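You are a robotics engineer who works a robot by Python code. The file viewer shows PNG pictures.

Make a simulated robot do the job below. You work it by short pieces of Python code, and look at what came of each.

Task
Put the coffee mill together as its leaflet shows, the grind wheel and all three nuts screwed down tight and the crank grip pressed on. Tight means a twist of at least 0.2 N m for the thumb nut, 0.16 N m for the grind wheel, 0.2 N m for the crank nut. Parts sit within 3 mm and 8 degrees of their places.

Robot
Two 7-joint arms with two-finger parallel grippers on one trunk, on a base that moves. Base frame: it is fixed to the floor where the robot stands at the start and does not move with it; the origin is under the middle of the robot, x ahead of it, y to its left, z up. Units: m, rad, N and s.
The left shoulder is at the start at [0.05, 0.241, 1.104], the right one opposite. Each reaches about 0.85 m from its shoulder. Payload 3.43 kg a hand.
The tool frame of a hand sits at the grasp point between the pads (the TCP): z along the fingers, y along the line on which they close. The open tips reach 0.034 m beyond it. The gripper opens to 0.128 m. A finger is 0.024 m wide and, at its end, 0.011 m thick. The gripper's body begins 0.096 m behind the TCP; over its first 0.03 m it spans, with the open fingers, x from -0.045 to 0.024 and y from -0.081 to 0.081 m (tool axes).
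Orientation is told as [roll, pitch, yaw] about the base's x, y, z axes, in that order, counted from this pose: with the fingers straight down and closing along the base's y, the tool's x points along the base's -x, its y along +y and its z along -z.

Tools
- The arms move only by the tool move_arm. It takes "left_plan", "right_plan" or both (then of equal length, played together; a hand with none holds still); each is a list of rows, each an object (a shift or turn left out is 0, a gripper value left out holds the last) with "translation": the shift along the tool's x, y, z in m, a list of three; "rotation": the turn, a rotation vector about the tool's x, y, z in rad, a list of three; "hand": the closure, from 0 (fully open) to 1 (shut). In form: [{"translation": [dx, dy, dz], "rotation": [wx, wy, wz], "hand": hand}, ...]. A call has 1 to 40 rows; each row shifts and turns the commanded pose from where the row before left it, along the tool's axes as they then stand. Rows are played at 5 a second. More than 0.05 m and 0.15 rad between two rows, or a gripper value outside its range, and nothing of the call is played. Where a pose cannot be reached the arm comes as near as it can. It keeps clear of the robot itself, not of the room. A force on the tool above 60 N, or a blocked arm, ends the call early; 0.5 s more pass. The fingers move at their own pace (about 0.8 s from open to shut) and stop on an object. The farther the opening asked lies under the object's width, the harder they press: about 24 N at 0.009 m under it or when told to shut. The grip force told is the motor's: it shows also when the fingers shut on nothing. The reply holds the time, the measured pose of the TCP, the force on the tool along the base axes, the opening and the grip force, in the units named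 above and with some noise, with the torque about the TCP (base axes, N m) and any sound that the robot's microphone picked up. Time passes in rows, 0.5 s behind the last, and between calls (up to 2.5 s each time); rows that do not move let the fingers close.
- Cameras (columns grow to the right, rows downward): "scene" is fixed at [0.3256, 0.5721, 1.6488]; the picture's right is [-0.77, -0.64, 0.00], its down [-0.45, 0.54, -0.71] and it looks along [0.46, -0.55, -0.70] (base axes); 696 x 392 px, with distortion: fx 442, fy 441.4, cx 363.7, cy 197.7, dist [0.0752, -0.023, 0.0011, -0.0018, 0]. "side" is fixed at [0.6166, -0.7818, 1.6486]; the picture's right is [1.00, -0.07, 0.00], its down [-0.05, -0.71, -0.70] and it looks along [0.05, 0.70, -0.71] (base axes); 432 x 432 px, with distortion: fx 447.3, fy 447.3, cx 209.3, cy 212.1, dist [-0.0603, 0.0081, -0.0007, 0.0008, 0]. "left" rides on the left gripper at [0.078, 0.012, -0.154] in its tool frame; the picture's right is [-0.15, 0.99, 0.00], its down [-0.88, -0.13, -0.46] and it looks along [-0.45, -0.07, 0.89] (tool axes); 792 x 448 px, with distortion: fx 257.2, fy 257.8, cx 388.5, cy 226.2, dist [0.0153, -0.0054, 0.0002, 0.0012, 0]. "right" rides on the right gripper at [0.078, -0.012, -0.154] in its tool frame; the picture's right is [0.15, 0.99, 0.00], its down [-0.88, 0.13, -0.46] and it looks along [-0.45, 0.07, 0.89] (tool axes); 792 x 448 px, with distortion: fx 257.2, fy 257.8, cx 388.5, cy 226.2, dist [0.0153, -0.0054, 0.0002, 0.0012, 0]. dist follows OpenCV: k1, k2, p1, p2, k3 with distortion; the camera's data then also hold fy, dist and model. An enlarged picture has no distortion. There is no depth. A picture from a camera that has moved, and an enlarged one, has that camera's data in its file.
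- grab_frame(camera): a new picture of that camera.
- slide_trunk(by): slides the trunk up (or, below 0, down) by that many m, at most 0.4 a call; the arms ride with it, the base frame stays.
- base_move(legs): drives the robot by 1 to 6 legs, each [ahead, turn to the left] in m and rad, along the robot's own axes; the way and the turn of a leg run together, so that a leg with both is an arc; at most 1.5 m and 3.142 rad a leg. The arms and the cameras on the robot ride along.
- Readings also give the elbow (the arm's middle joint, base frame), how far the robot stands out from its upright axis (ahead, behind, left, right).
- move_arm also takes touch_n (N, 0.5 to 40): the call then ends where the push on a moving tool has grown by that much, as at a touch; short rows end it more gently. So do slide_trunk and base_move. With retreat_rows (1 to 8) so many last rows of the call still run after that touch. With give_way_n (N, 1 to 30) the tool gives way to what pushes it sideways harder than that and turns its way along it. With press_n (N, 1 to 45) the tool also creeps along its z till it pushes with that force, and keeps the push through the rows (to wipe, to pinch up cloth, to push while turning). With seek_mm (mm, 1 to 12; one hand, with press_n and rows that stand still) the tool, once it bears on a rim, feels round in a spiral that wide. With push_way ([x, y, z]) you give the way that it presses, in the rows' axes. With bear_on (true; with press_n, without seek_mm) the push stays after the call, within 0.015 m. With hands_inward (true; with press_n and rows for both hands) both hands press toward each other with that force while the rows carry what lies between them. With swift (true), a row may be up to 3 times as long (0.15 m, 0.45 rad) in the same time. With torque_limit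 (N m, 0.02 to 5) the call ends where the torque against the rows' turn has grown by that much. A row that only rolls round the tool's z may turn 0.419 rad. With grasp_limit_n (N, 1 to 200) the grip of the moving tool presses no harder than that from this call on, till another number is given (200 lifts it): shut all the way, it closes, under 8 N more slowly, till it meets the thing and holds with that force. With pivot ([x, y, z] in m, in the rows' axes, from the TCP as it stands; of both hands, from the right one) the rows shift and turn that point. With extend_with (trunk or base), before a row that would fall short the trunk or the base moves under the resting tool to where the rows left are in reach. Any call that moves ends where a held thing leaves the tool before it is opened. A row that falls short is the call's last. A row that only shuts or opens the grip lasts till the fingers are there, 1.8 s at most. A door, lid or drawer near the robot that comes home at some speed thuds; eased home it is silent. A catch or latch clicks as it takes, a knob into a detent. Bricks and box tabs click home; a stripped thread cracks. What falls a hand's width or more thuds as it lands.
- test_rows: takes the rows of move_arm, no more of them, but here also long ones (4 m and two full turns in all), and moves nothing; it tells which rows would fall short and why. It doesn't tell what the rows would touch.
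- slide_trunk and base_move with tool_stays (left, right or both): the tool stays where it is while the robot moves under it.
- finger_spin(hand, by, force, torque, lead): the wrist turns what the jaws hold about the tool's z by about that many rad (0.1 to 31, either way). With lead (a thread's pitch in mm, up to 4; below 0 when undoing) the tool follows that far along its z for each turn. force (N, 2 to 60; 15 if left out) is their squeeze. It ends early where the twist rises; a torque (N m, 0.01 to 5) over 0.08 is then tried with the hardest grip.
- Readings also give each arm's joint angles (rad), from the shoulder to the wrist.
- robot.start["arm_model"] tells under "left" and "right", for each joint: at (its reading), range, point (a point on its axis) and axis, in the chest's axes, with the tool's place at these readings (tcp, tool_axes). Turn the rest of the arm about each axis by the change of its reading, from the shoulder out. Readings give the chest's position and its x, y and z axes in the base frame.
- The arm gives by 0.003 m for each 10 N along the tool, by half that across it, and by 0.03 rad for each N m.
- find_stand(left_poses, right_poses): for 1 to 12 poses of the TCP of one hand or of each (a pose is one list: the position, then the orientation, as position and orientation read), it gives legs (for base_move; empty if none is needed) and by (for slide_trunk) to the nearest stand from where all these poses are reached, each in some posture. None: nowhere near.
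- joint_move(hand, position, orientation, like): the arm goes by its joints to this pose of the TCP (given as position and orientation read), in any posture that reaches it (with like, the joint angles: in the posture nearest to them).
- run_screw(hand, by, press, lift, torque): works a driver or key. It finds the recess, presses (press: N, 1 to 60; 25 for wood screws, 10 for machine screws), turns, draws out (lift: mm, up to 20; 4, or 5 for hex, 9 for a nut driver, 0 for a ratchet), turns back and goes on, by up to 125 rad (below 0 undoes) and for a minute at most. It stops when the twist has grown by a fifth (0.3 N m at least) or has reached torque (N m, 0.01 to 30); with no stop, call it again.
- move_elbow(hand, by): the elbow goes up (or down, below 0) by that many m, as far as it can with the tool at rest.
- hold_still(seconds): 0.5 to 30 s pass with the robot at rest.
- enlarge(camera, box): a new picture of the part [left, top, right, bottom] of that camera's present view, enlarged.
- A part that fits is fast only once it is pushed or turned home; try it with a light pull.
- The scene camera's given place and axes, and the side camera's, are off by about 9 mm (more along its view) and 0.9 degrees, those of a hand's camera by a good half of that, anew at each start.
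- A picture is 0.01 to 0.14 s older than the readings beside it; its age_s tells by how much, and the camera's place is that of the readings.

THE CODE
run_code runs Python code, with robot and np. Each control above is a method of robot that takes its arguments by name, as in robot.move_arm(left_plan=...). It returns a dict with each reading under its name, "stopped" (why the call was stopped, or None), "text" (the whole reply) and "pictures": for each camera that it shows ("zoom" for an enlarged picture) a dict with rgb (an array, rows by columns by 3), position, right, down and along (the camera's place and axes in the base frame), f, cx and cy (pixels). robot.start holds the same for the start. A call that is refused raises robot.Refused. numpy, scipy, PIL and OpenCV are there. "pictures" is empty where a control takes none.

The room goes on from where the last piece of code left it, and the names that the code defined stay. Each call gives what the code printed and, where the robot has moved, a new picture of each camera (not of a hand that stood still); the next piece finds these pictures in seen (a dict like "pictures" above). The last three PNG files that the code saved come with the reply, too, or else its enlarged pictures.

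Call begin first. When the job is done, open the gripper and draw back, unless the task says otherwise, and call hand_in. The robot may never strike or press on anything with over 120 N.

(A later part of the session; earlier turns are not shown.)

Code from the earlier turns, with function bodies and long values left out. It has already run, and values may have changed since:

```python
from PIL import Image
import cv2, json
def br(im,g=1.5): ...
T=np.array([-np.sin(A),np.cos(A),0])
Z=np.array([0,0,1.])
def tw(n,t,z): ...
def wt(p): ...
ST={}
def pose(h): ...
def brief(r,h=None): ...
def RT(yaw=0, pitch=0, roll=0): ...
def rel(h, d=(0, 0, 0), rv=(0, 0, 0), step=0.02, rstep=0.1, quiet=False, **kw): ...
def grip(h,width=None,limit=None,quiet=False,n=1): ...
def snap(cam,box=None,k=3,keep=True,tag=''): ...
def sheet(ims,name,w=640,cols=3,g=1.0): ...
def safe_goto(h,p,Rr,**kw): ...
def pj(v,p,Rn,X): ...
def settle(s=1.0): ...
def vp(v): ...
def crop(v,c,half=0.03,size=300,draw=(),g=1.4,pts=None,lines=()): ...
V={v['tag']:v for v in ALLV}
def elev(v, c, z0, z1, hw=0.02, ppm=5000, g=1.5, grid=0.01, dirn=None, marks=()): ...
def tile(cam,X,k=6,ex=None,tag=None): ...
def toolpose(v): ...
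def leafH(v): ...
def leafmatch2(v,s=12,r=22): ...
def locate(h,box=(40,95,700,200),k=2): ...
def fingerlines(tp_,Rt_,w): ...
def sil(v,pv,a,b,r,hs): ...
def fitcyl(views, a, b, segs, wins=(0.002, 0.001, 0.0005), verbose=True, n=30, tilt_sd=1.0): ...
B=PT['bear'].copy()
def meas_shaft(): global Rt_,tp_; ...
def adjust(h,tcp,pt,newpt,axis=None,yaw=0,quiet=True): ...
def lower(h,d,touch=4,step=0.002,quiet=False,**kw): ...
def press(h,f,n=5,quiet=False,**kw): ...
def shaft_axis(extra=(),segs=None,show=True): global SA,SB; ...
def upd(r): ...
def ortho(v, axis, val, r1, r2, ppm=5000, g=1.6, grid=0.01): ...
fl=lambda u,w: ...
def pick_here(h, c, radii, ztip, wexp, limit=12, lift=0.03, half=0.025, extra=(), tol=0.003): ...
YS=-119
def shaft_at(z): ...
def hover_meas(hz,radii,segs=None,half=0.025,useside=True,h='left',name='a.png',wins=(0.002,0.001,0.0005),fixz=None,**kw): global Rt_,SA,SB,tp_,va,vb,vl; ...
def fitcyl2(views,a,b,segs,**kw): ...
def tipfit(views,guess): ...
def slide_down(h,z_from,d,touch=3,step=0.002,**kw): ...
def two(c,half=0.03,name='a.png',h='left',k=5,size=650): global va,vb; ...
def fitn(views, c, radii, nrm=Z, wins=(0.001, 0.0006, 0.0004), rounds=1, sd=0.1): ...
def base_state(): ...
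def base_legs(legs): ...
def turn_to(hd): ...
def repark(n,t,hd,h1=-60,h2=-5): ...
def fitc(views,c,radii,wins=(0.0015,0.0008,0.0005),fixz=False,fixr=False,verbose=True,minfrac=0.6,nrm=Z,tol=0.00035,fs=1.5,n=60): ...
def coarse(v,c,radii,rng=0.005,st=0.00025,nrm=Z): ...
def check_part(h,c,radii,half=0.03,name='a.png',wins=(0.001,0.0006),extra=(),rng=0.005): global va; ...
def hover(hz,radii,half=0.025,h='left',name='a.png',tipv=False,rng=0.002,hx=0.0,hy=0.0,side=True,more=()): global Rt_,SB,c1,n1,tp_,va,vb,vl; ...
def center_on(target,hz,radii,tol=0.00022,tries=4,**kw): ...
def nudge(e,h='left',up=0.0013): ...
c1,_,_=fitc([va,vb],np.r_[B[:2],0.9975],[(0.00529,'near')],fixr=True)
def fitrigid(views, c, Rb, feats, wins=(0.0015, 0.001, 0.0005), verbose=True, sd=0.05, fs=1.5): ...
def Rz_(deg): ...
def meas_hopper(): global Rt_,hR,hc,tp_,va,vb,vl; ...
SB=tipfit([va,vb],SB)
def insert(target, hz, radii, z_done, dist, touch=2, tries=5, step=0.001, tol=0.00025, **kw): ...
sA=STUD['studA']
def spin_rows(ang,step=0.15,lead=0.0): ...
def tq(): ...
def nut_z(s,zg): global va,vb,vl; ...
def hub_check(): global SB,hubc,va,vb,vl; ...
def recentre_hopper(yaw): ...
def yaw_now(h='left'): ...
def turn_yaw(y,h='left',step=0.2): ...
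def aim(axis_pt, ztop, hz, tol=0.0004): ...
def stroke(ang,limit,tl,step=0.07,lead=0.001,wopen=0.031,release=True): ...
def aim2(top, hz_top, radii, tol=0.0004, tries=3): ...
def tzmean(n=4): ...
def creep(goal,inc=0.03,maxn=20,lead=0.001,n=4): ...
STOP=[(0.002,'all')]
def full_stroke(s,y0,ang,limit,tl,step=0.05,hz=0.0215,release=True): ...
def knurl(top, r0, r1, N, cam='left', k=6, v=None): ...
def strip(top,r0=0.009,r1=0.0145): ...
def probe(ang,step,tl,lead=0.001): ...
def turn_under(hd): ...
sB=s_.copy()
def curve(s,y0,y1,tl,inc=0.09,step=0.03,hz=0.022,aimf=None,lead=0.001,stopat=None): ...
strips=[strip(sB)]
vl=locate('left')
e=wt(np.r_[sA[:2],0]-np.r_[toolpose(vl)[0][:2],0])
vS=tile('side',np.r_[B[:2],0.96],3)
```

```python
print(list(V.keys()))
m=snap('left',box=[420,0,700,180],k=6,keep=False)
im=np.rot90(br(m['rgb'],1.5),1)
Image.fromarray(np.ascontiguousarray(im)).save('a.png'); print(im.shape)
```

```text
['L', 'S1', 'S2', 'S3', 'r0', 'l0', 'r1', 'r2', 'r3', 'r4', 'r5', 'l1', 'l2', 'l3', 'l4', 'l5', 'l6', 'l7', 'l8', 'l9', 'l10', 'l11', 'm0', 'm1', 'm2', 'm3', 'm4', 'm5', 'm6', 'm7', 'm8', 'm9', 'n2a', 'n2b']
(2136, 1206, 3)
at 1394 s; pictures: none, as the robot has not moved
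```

```python
def leafview(v,t0,t1,s0,s1,ppm=4000,g=1.5):
    # s: distance up the leaflet from its bottom edge
    up=tw(0.967-0.817,0,1.106-0.841); up/=np.linalg.norm(up)
    a=np.arange(t0,t1,-1/ppm); b=np.arange(s1,s0,-1/ppm); aa,bb=np.meshgrid(a,b)
    X=tw(0.817,0,0.841)+aa[...,None]*T+bb[...,None]*up
    uv=pj(v,*vp(v),X.reshape(-1,3)).reshape(*aa.shape,2).astype(np.float32)
    return br(cv2.remap(v['rgb'],uv[...,0],uv[...,1],cv2.INTER_CUBIC),g)
m=snap('left',box=[400,0,720,200],k=6,keep=False); m['ex']=vl['ex']
Image.fromarray(leafview(m,-0.26,-0.555,-0.005,0.14,5500)).save('a.png')
Image.fromarray(leafview(V['S1'],-0.12,-0.555,-0.005,0.14,3800)).save('b.png')
```

```text
at 1394 s; pictures: a.png, b.png
```

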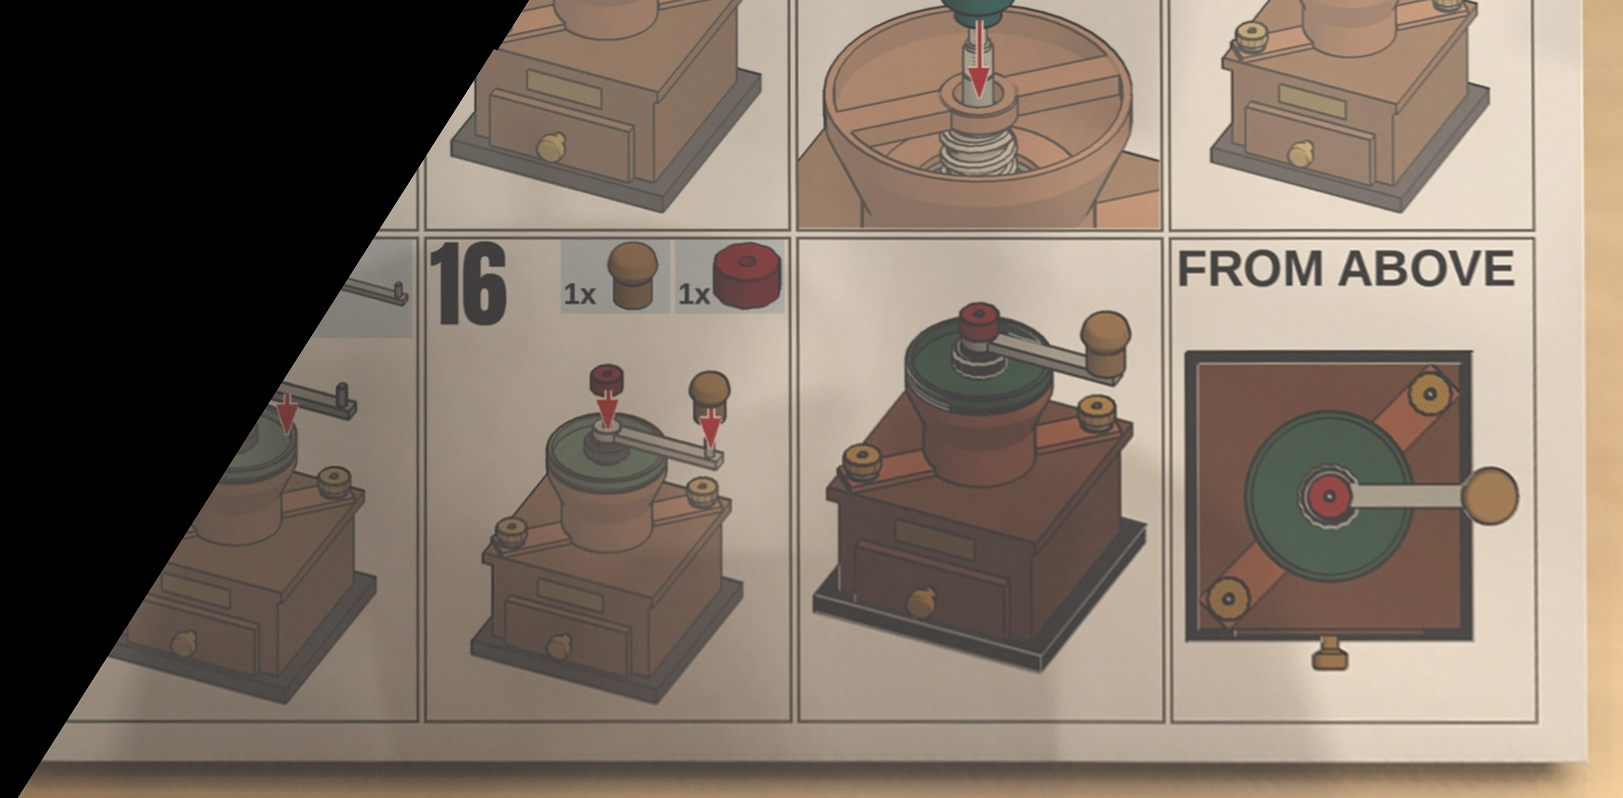

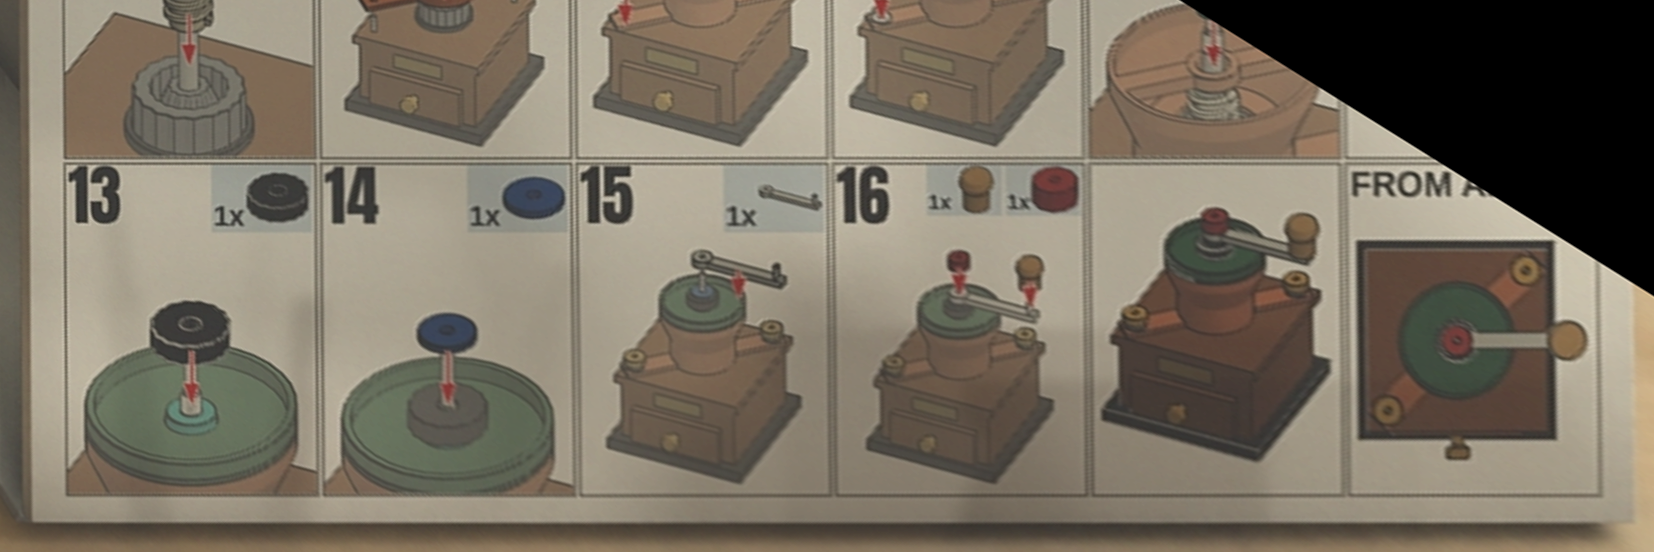

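```python
def go_left(yaw=-20,hd=-56,w=0.045):
    kw={} if w is None else {'hand':1-w/0.128}
    safe_goto('left',tw(0.95,0.10,0.99),RT(yaw),via=[(tw(0.72,-0.26,1.125),RT(-85)),(tw(0.78,-0.10,1.10),RT(-50)),(tw(0.85,0.06,1.03),RT(-35))],**kw)
    turn_under(hd)
def go_mill(z=1.125,yaw=YS,y0=-20):
    safe_goto('left',tw(0.95,0.10,0.99),RT(y0),quiet=True)
    turn_under(-35)
    safe_goto('left',np.r_[B[:2],z],RT(yaw),via=[(tw(0.84,0.04,1.06),RT(-45)),(tw(0.76,-0.12,1.12),RT(-70)),(tw(0.71,-0.28,z+0.005),RT(-100))]); settle(0.9)
go_left()
TB=tw(1.06,0.027,0.856)
safe_goto('left',TB+Z*0.085,RT(0),via=[(tw(1.03,0.05,0.98),RT(0))]); settle(0.9)
va=tile('left',TB,5); vb=tile('side',TB,6); vc=tile('scene',TB,6)
sheet([crop(u,TB,0.03,500,g=1.9) for u in (va,vb,vc)],'a.png',w=500)
```

```text
left ntz [0.9476 0.0997 0.9913] ori [  0.    0.1 -19.9] F [-0.3, 0.0, 0.5] w 0.0451 g 0.1 q [ 1.91  1.36 -1.79  1.25  1.6  -1.7   0.15]
  >> left joints allow a turn about the tool's z of: [3.142, -2.793]
base [  0.261  -0.143 -56.374] None [0.28, 0.28, 0.774, 0.676]
left ntz [0.9498 0.0988 0.9908] ori [  0.    0.1 -19.9] F [-0.4, -0.3, -0.1] w 0.0451 g 0.0 q [ 2.05  1.96 -1.6   1.42  1.32 -1.95  0.04]
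left ntz [1.0596 0.0281 0.9414] ori [0.2 0.  0.2] F [-0.4, 0.3, 1.2] w 0.0451 g 0.1 q [ 1.76  1.51 -1.74  0.81  1.57 -1.59  0.28]
  >> left joints allow a turn about the tool's z of: [3.142, -2.618]
at 1409 s; pictures: scene, right, left, side, a.png
```

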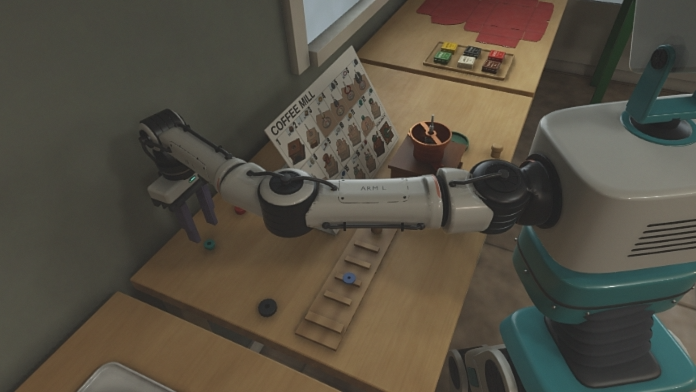

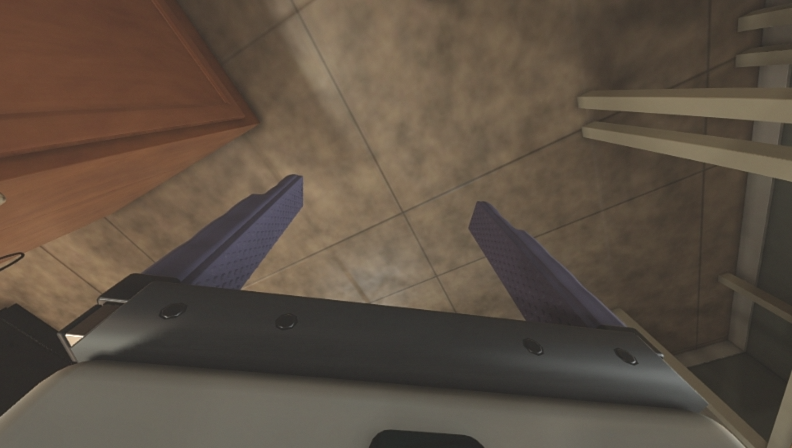

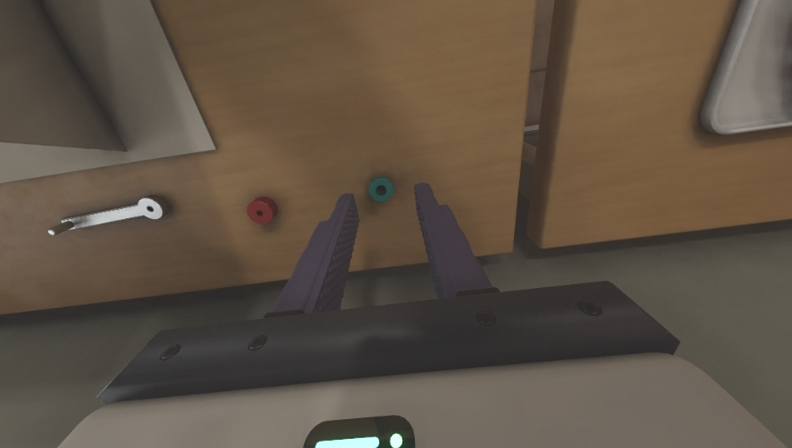

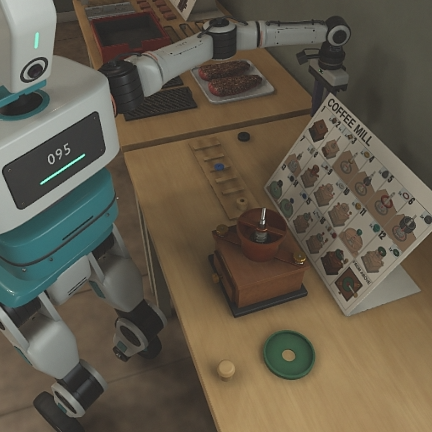

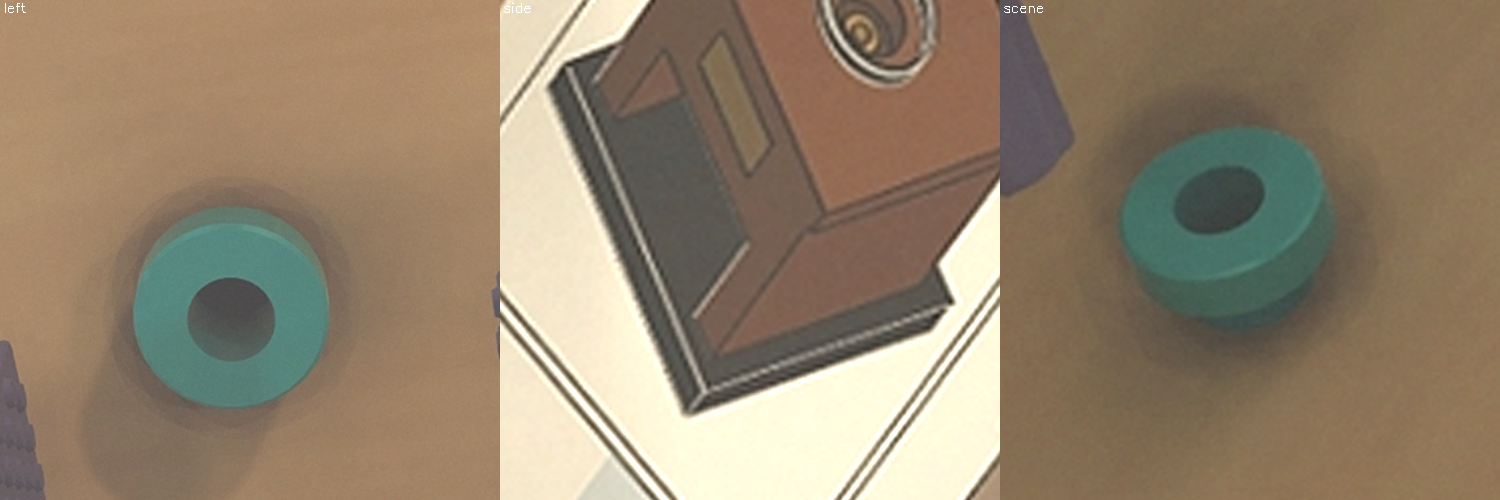

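```python
V['k0']=snap('left',box=[20,100,440,290],k=5,tag='k0')
TR=[(0.0052,'all'),(0.0113,'all')]
c0=coarse(va,TB+tw(0.005,-0.002,0.002),TR[:1],0.008); print(wt(c0))
c_,rr,_=fitc([va,vc],c0,TR[:1],wins=(0.002,0.001,0.0006))
c_,rr,_=fitc([va,vc],c_,TR,wins=(0.001,0.0006))
TB=c_
hc=np.hstack([elev(vc,TB,0.835,0.87,0.02,14000,g=1.9,grid=0.005),elev(va,TB,0.835,0.87,0.02,14000,g=1.9,grid=0.005)])
Image.fromarray(hc).save('b.png')
sheet([crop(u,TB,0.02,600,g=1.9,draw=[(TB,r) for r in rr]) for u in (va,vc)],'a.png',w=600)
Image.fromarray(br(V['k0']['rgb'],1.6)).save('c.png')
```

```text
[1.0677 0.0235 0.858 ]
[1.0678 0.0234 0.8575] r [5.3389] good 1 / 2 [1.   0.48]
[1.0676 0.0234 0.8574] r [ 5.3172 11.8562] good 2 / 4 [1.   0.95 0.57 0.4 ]
at 1409 s; pictures: b.png, a.png
```

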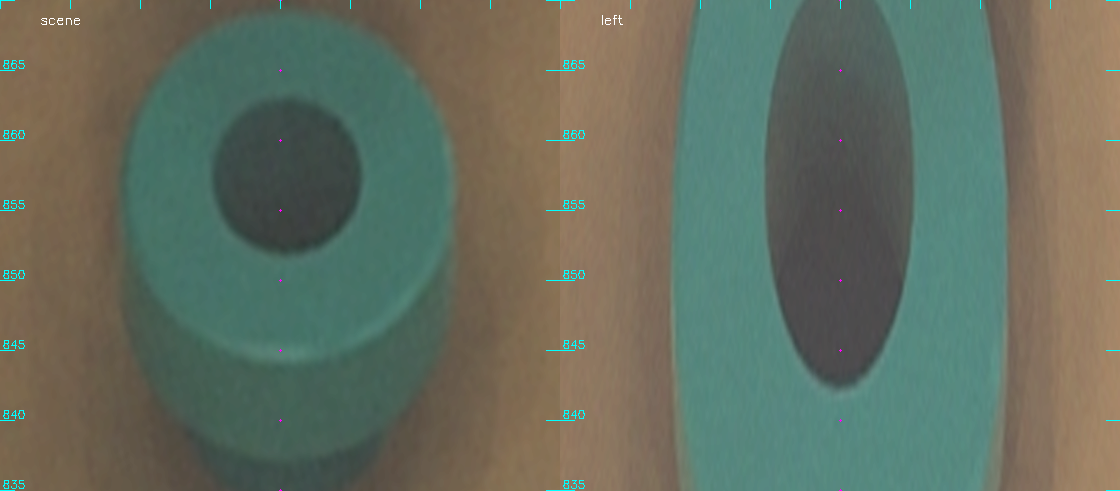

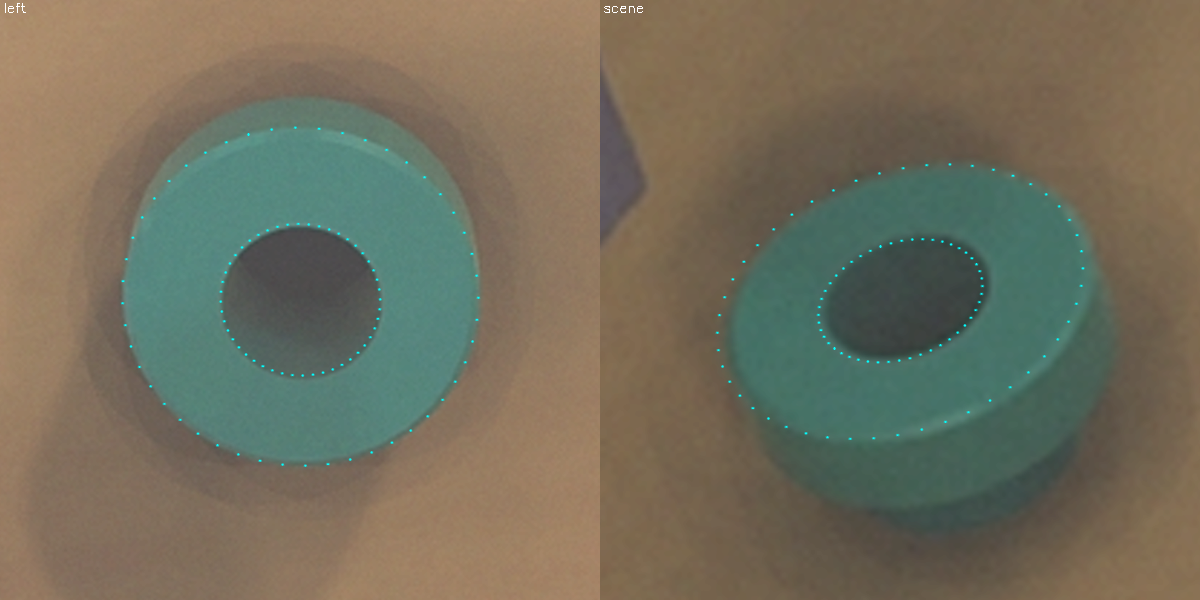

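```python
TH=[(0.00531,'all')]
rel('left',(0.007,-0.004,-0.01),quiet=True); settle(0.8)
hzT=pick_here('left',np.r_[TB[:2],0.8572],TH,0.8507,0.0235,limit=12,lift=0.04,extra=('scene',)); print(hzT)
```

```text
[1.0669 0.0232 0.8572] r [5.31] good 1 / 1 [1.]
   part in tool (mm) [-0.74 -1.93 73.36]
[1.0655 0.0228 0.8572] r [5.31] good 1 / 1 [0.83]
   part in tool (mm) [ 0.73  0.84 26.95]
left ntz [1.0668 0.023  0.8854] ori [ 0.2 -0.1  0.2] F [0.15, 0.02, 0.1] w 0.023 g 11.3 q [ 1.56  1.45 -1.79  0.73  1.74 -1.42  0.24]
  >> left joints allow a turn about the tool's z of: [3.142, -2.618]
left ntz [1.0665 0.024  0.9253] ori [ 0.2 -0.1  0.2] F [-0.05, 0.09, -0.25] w 0.023 g 11.6 q [ 1.66  1.47 -1.72  0.75  1.62 -1.54  0.26]
[1.0662 0.0241 0.8984] r [5.31] good 0 / 1 [0.45]
   part in tool (mm) [-0.14  0.33 26.58]
0.02694692810730209
at 1420 s; pictures: scene, left, side, a.png
```

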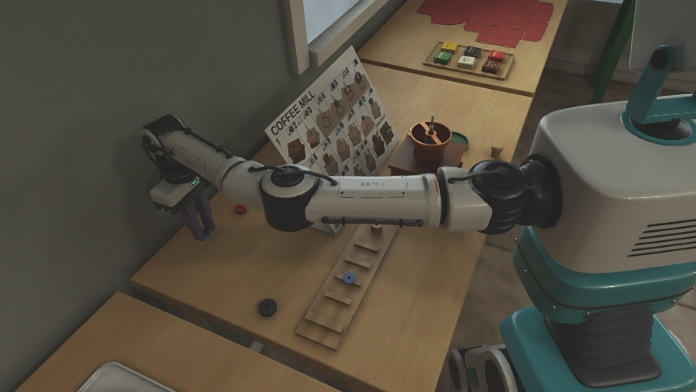

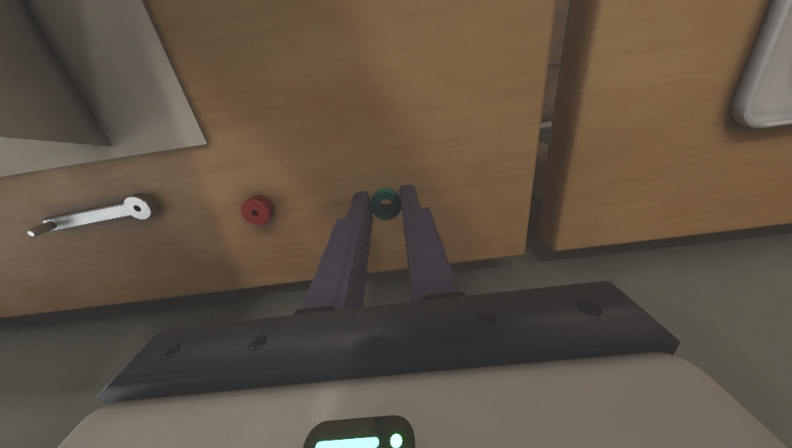

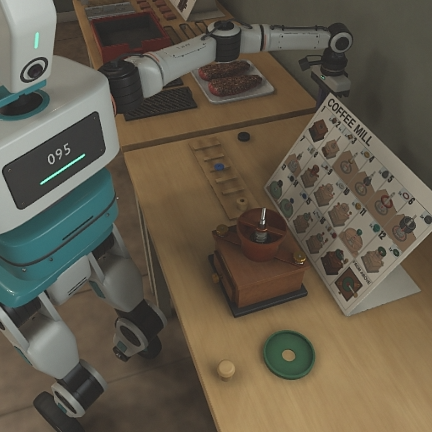

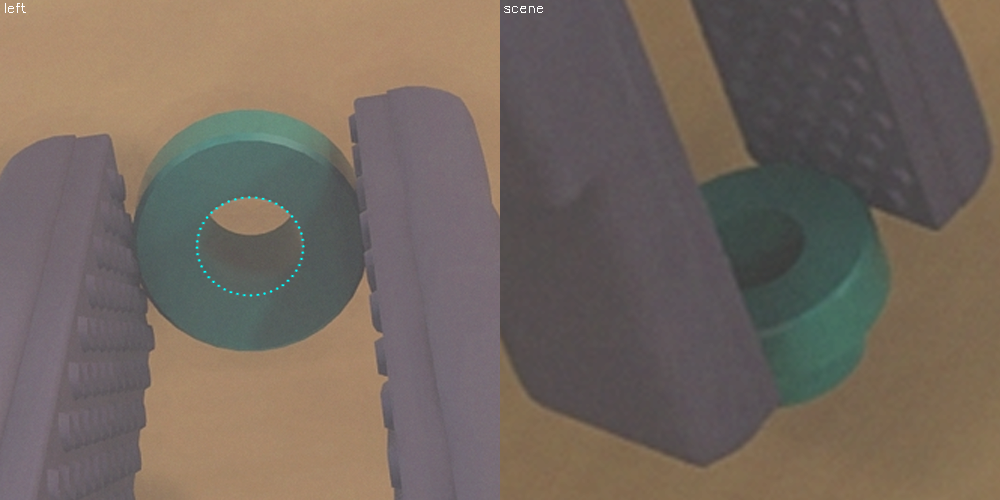

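```python
V['k1']=snap('left',box=[10,100,330,290],k=5,tag='k1')
safe_goto('left',tw(1.04,0.04,0.99),RT(0),quiet=True); settle(0.8)
V['k2']=snap('left',box=[10,60,440,290],k=5,tag='k2')
go_mill(1.125)
lower('left',0.016,touch=3,step=0.004,quiet=True); settle(0.8)
hover(hzT,TH,tipv=True)
```

```text
base [  0.262  -0.149 -34.659] None [0.477, 0.28, 0.661, 0.676]
left ntz [0.9509 0.1003 0.9888] ori [  0.1  -0.2 -19.7] F [1.3, 0.5, -0.3] w 0.023 g 11.8 q [ 1.65  1.35 -1.48  1.24  1.53 -1.73  0.15]
left ntz [ 0.6845 -0.3884  1.1264] ori [   0.2   -0.2 -119. ] F [0.7, -0.3, -1.2] w 0.023 g 11.4 q [ 1.96  0.21 -1.53  1.24  1.9  -1.8  -0.39]
  >> left joints allow a turn about the tool's z of: [2.618, -3.84]
   went down 16.2 of 16.0 mm
n 45 tcp [ 0.6845 -0.3879  1.1098] [   0.22   -0.24 -118.99]
[ 0.6846 -0.3885  1.0829] r [5.31] good 1 / 1 [1.]
   in tool, z assumed [-0.35  0.29 26.95]
[ 0.6842 -0.3888  1.0818] r [5.31] good 2 / 2 [1.  0.8]
   in tool, two views [-0.83  0.13 28.09]
[ 0.6873 -0.38    1.05  ] r [1.95] good 1 / 2 [0.38 0.58]
at 1438 s; pictures: scene, right, left, side, a.png
```

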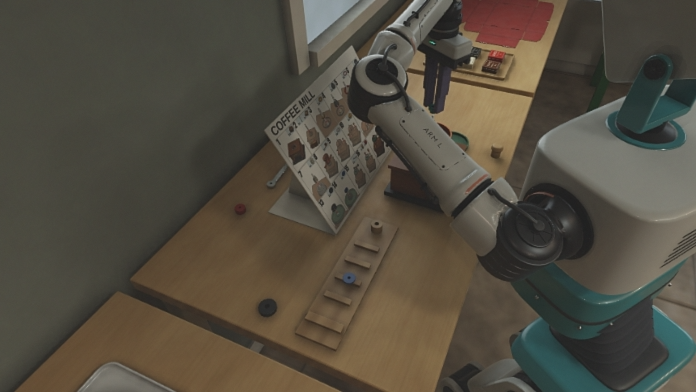

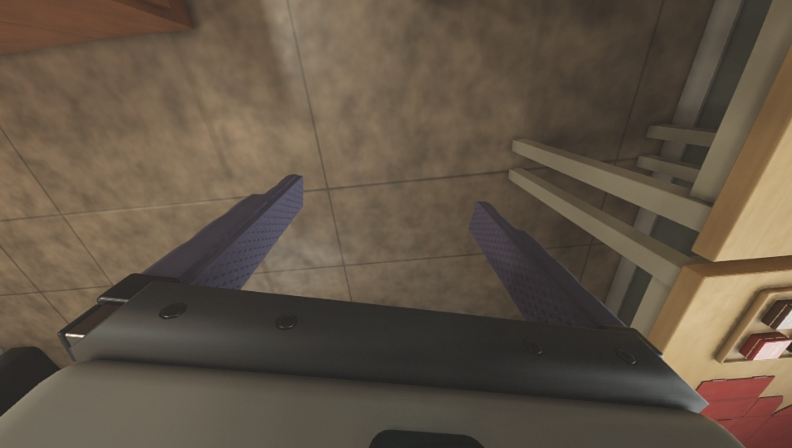

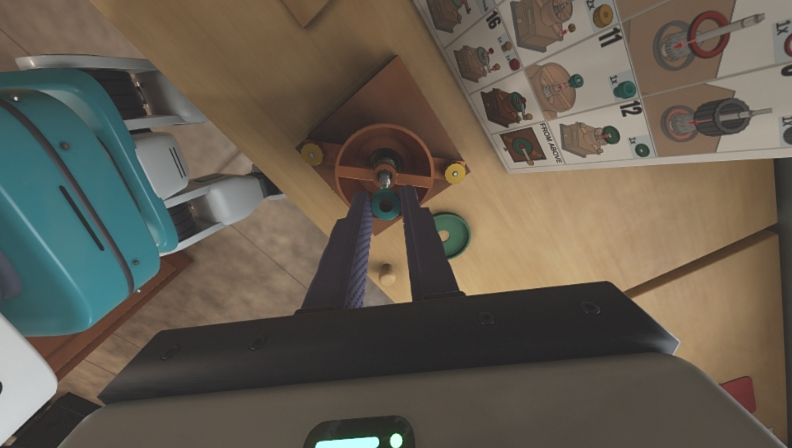

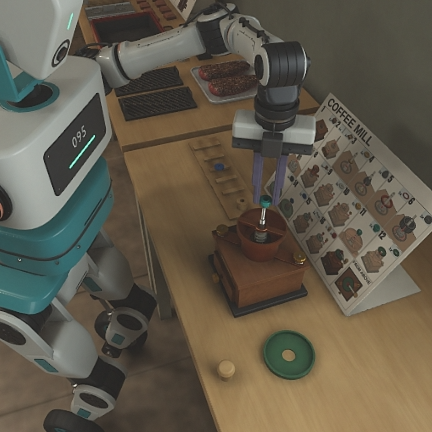

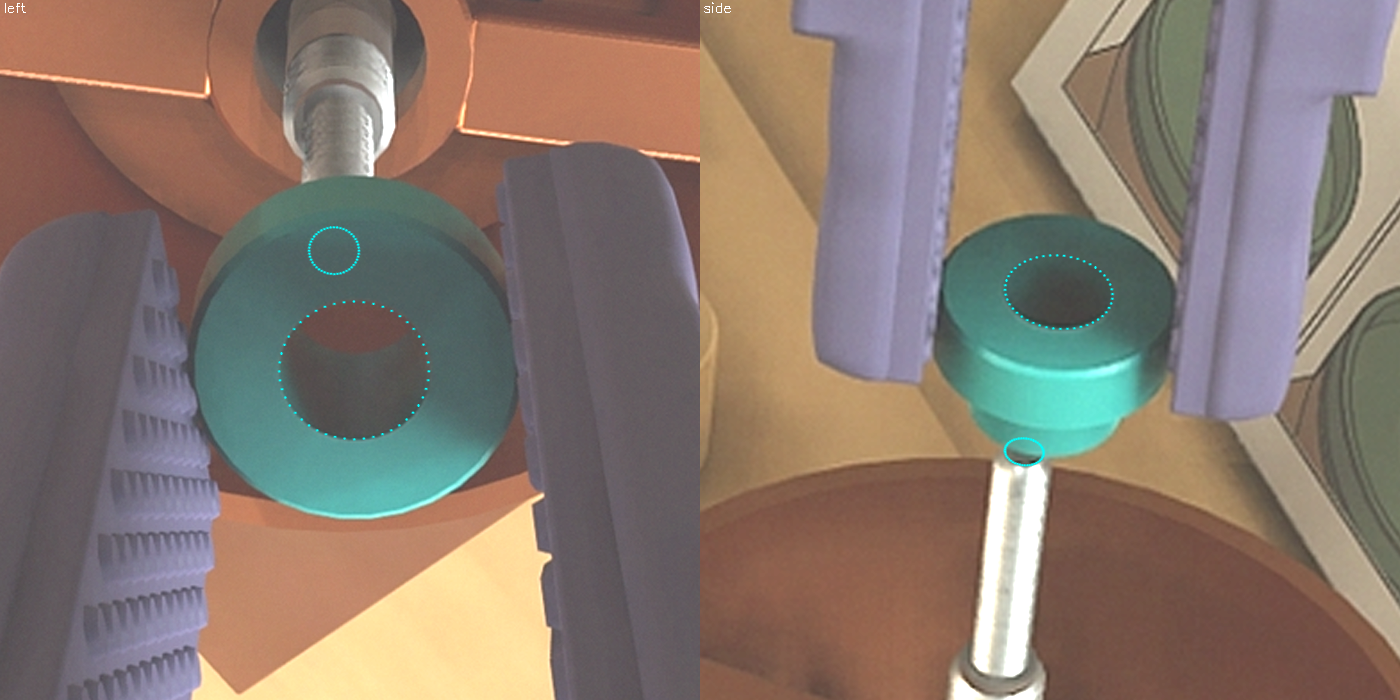

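```python
hzT=0.0281; print(wt(SB),wt(shaft_at(1.01)))
nudge(wt(shaft_at(1.05)-c1))
r=lower('left',c1[2]-0.016-1.0325,touch=2,step=0.002,quiet=True); settle(0.8); print(r['stopped'])
ok=center_on(lambda z:shaft_at(z-0.016),hzT,TH)
```

```text
[ 0.6831 -0.3876  1.0588] [ 0.6831 -0.3875  1.01  ]
   went down 34.1 of 33.3 mm
None
n 46 tcp [ 0.6833 -0.3868  1.0757] [   0.1    -0.1  -118.91]
[ 0.6831 -0.3877  1.0476] r [5.31] good 1 / 1 [0.78]
   in tool, z assumed [-0.79  0.23 28.1 ]
[ 0.683  -0.3876  1.0475] r [5.31] good 2 / 2 [0.78 0.77]
   in tool, two views [-0.82  0.12 28.16]
err [  0.11   0.09 -16.  ]
at 1444 s; pictures: scene, left, side, a.png
```

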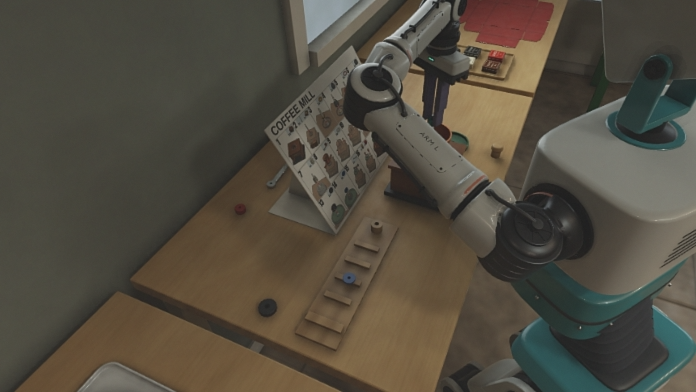

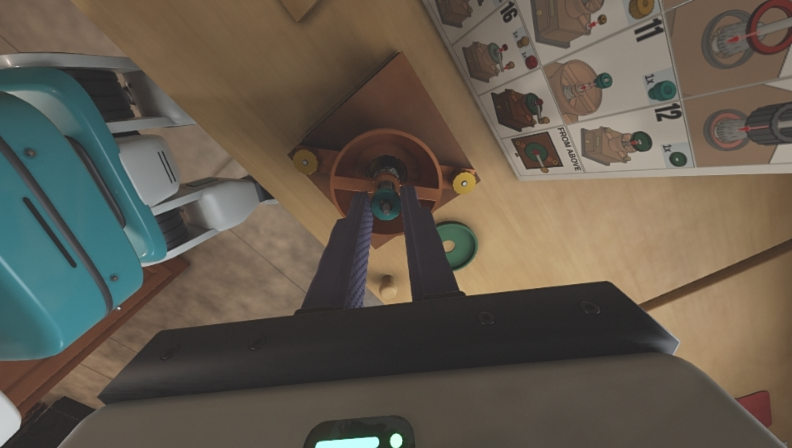

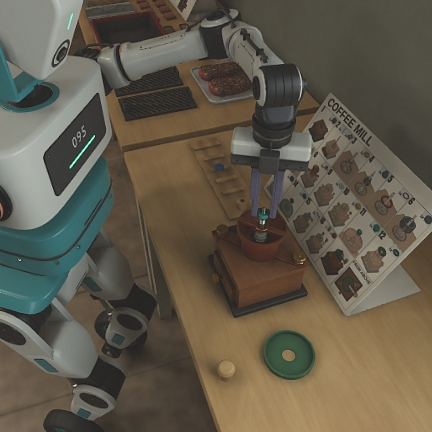

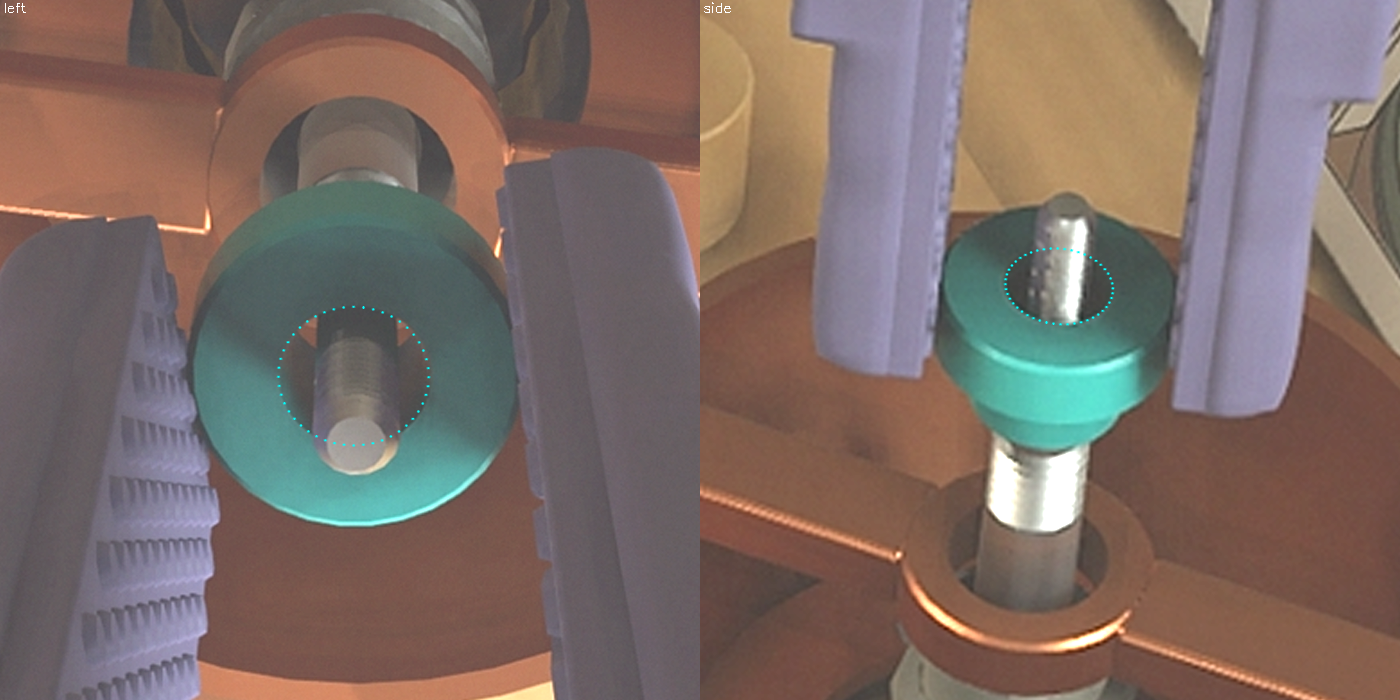

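```python
r=lower('left',0.033,touch=2,step=0.001); settle(0.8)
hover(hzT,TH); print('bottom z',c1[2]-0.016,'err',wt(shaft_at(c1[2])-c1)*1000)
```

```text
left ntz [ 0.6831 -0.3874  1.0599] ori [   0.1   -0.2 -118.8] F [0.4, -0.4, 0.3] w 0.023 g 10.8 q [ 1.87  0.26 -1.59  1.38  1.84 -1.68 -0.34]
STOPPED: stopped in row 17 (left hand): the force on the tool changed by as much as was asked; the commanded pose now lies on the row's line, as far along as the tool got
  >> left joints allow a turn about the tool's z of: [2.618, -3.84] | stopped in row 17 (left hand): the force on the tool changed by as much as was asked; the commanded pose now lies on the row's line, as far along as the tool got
   went down 16.2 of 33.0 mm
n 43 tcp [ 0.6828 -0.387   1.0606] [   0.12   -0.08 -118.9 ]
[ 0.6826 -0.3879  1.0325] r [5.31] good 1 / 1 [0.63]
   in tool, z assumed [-0.86  0.19 28.1 ]
[ 0.6825 -0.3878  1.0327] r [5.31] good 2 / 2 [0.68 0.7 ]
   in tool, two views [-0.79  0.12 27.97]
bottom z 1.0166628176507164 err [0.5805 0.287  0.    ]
at 1449 s; pictures: scene, left, side, a.png
```

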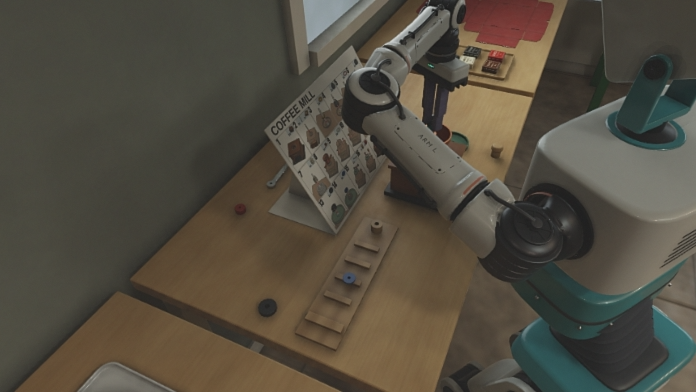

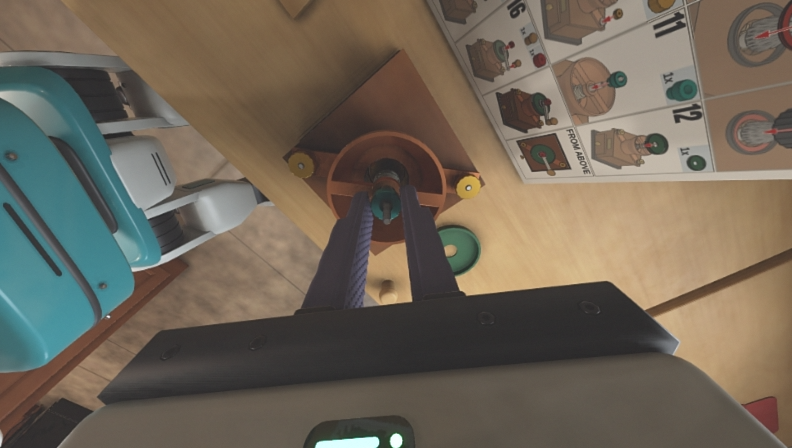

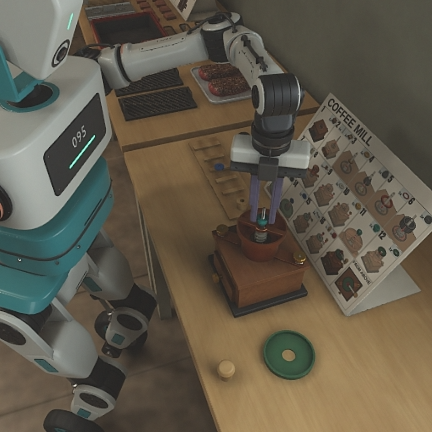

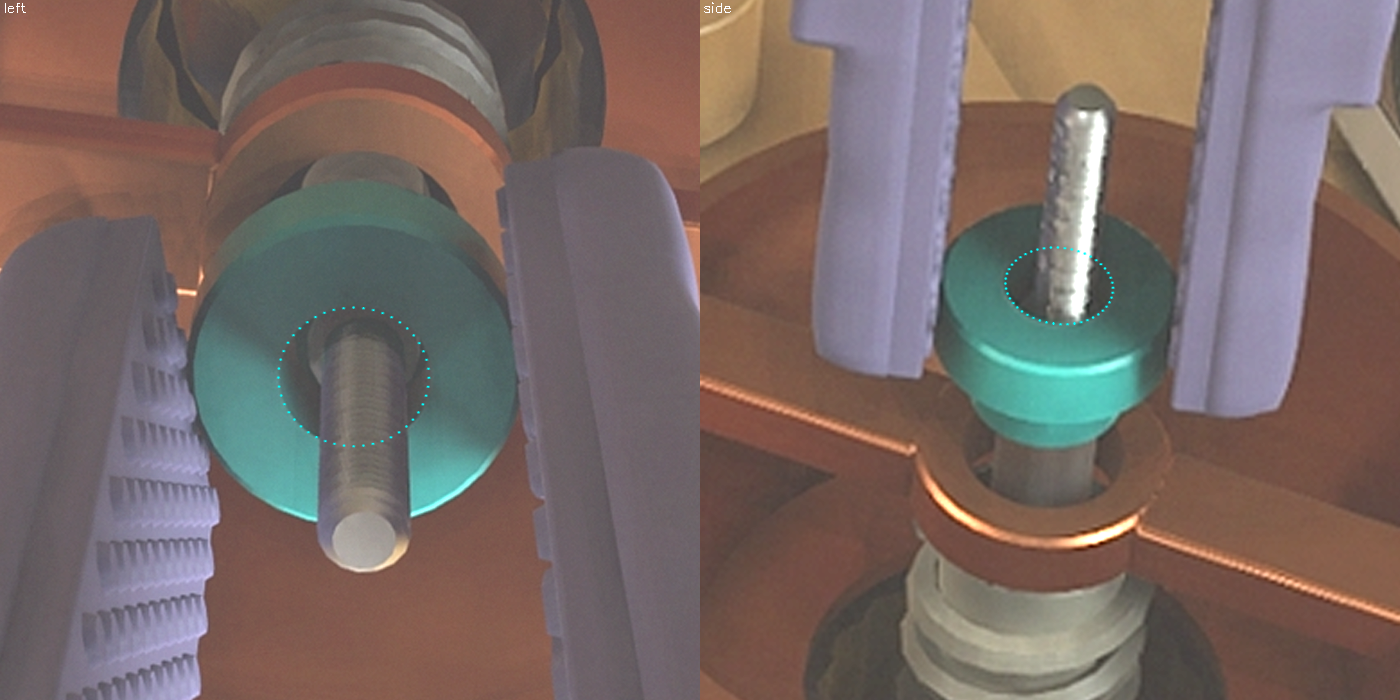

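```python
z_now=pose('left')[0][2]
ok=insert(lambda z:shaft_at(z-0.016),hzT,TH,z_now-0.003,0.002); print(ok)
hover(hzT,TH); print('bottom z',c1[2]-0.016,'err',wt(shaft_at(c1[2])-c1)*1000,ST['left_mean force'])
```

```text
n 43 tcp [ 0.6828 -0.387   1.0606] [   0.12   -0.08 -118.91]
[ 0.6826 -0.3879  1.0325] r [5.31] good 1 / 1 [0.75]
   in tool, z assumed [-0.84  0.21 28.1 ]
[ 0.6825 -0.3878  1.0326] r [5.31] good 2 / 2 [0.78 0.7 ]
   in tool, two views [-0.78  0.12 27.99]
err [  0.57   0.32 -16.  ]
   went down 5.9 of 6.6 mm
True
n 43 tcp [ 0.6837 -0.3866  1.0555] [   0.1    -0.08 -118.91]
[ 0.6835 -0.3875  1.0274] r [5.31] good 1 / 1 [0.7]
   in tool, z assumed [-0.83  0.25 28.1 ]
[ 0.6834 -0.3875  1.0274] r [5.31] good 1 / 2 [0.7  0.43]
   in tool, two views [-0.86  0.14 28.17]
bottom z 1.0113758092494851 err [-0.3312 -0.0287  0.    ] [0.08, 0.14, 0.15]
at 1453 s; pictures: scene, left, side, a.png
```

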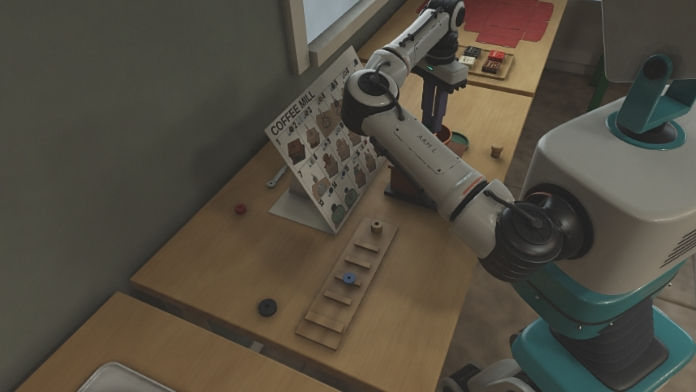

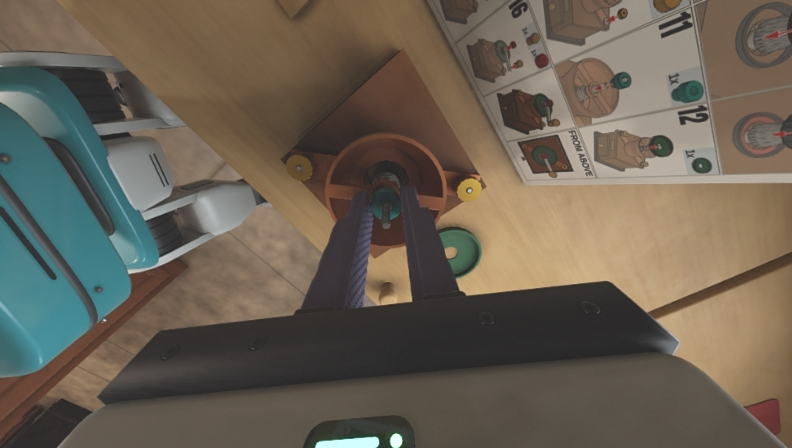

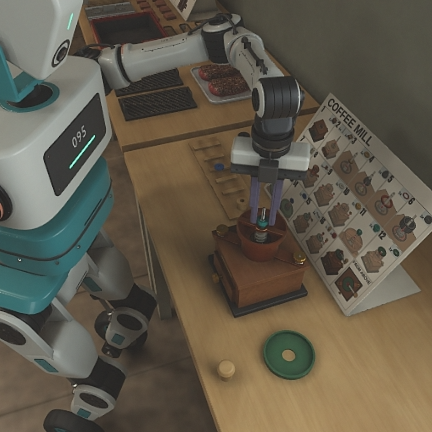

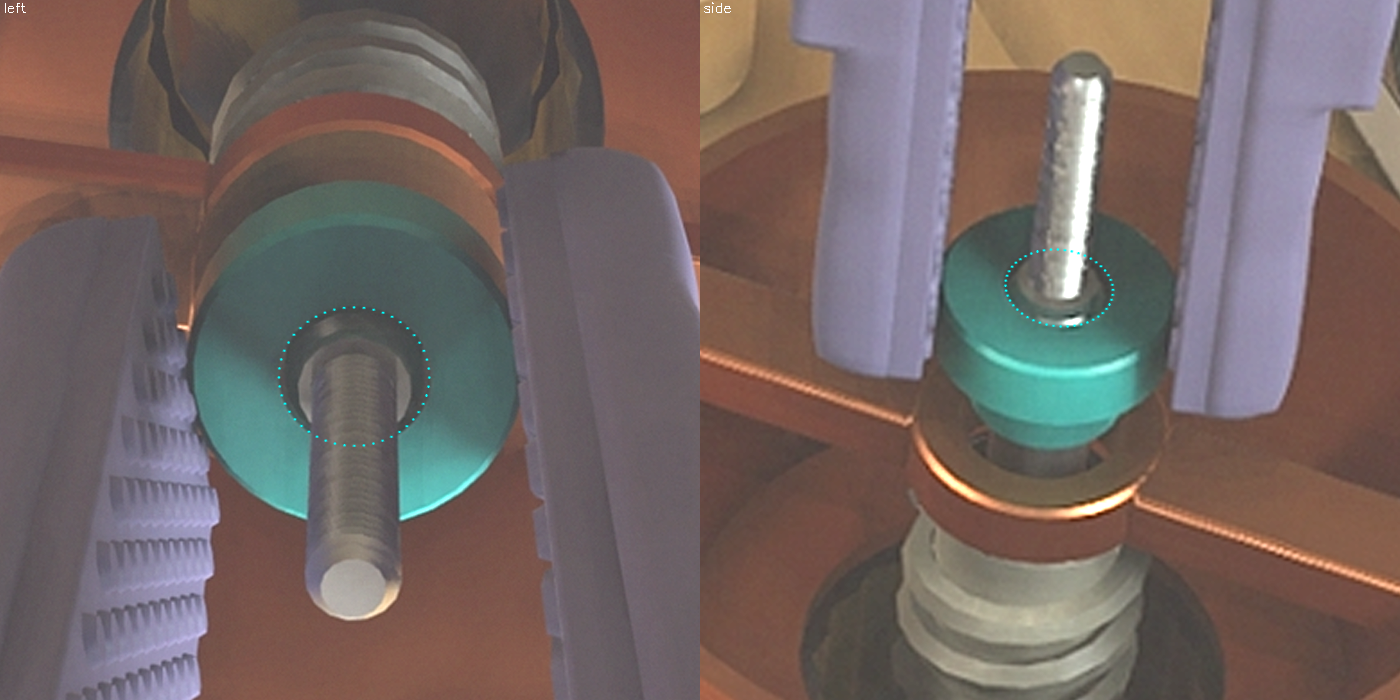

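```python
z_now=pose('left')[0][2]
HC=tw(0.6831,-0.3877,1.0085)
ok=insert(HC,hzT,TH,z_now-0.0055,0.001,side=False); print(ok)
if ok: r=lower('left',0.007,touch=3,step=0.001); settle(0.8)
hover(hzT,TH); print('top z',c1[2],'err',wt(HC-c1)*1000,ST['left_mean force'])
```

```text
n 43 tcp [ 0.6837 -0.3866  1.0555] [   0.1    -0.08 -118.91]
[ 0.6835 -0.3875  1.0274] r [5.31] good 1 / 1 [0.72]
   in tool, z assumed [-0.83  0.25 28.1 ]
err [ -0.44  -0.19 -18.94]
   went down 7.2 of 7.4 mm
True
left ntz [ 0.6829 -0.3875  1.0454] ori [   0.1   -0.2 -118.8] F [0.2, 0.5, -0.4] w 0.023 g 11.6 q [ 1.84  0.26 -1.6   1.4   1.82 -1.66 -0.33]
STOPPED: stopped in row 7 (left hand): the force on the tool changed by as much as was asked; the commanded pose now lies on the row's line, as far along as the tool got
  >> left joints allow a turn about the tool's z of: [2.618, -3.665] | stopped in row 7 (left hand): the force on the tool changed by as much as was asked; the commanded pose now lies on the row's line, as far along as the tool got
   went down 3.9 of 7.0 mm
n 42 tcp [ 0.683  -0.3871  1.0446] [   0.13   -0.1  -118.93]
[ 0.6828 -0.3883  1.0165] r [5.31] good 1 / 1 [0.67]
   in tool, z assumed [-1.15  0.35 28.1 ]
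[ 0.6828 -0.3882  1.0166] r [5.31] good 1 / 2 [0.68 0.45]
   in tool, two views [-1.1   0.29 28.01]
top z 1.0165727192096456 err [ 0.325   0.5441 -8.0727] [0.58, 0.27, -0.02]
at 1460 s; pictures: scene, left, side, a.png
```

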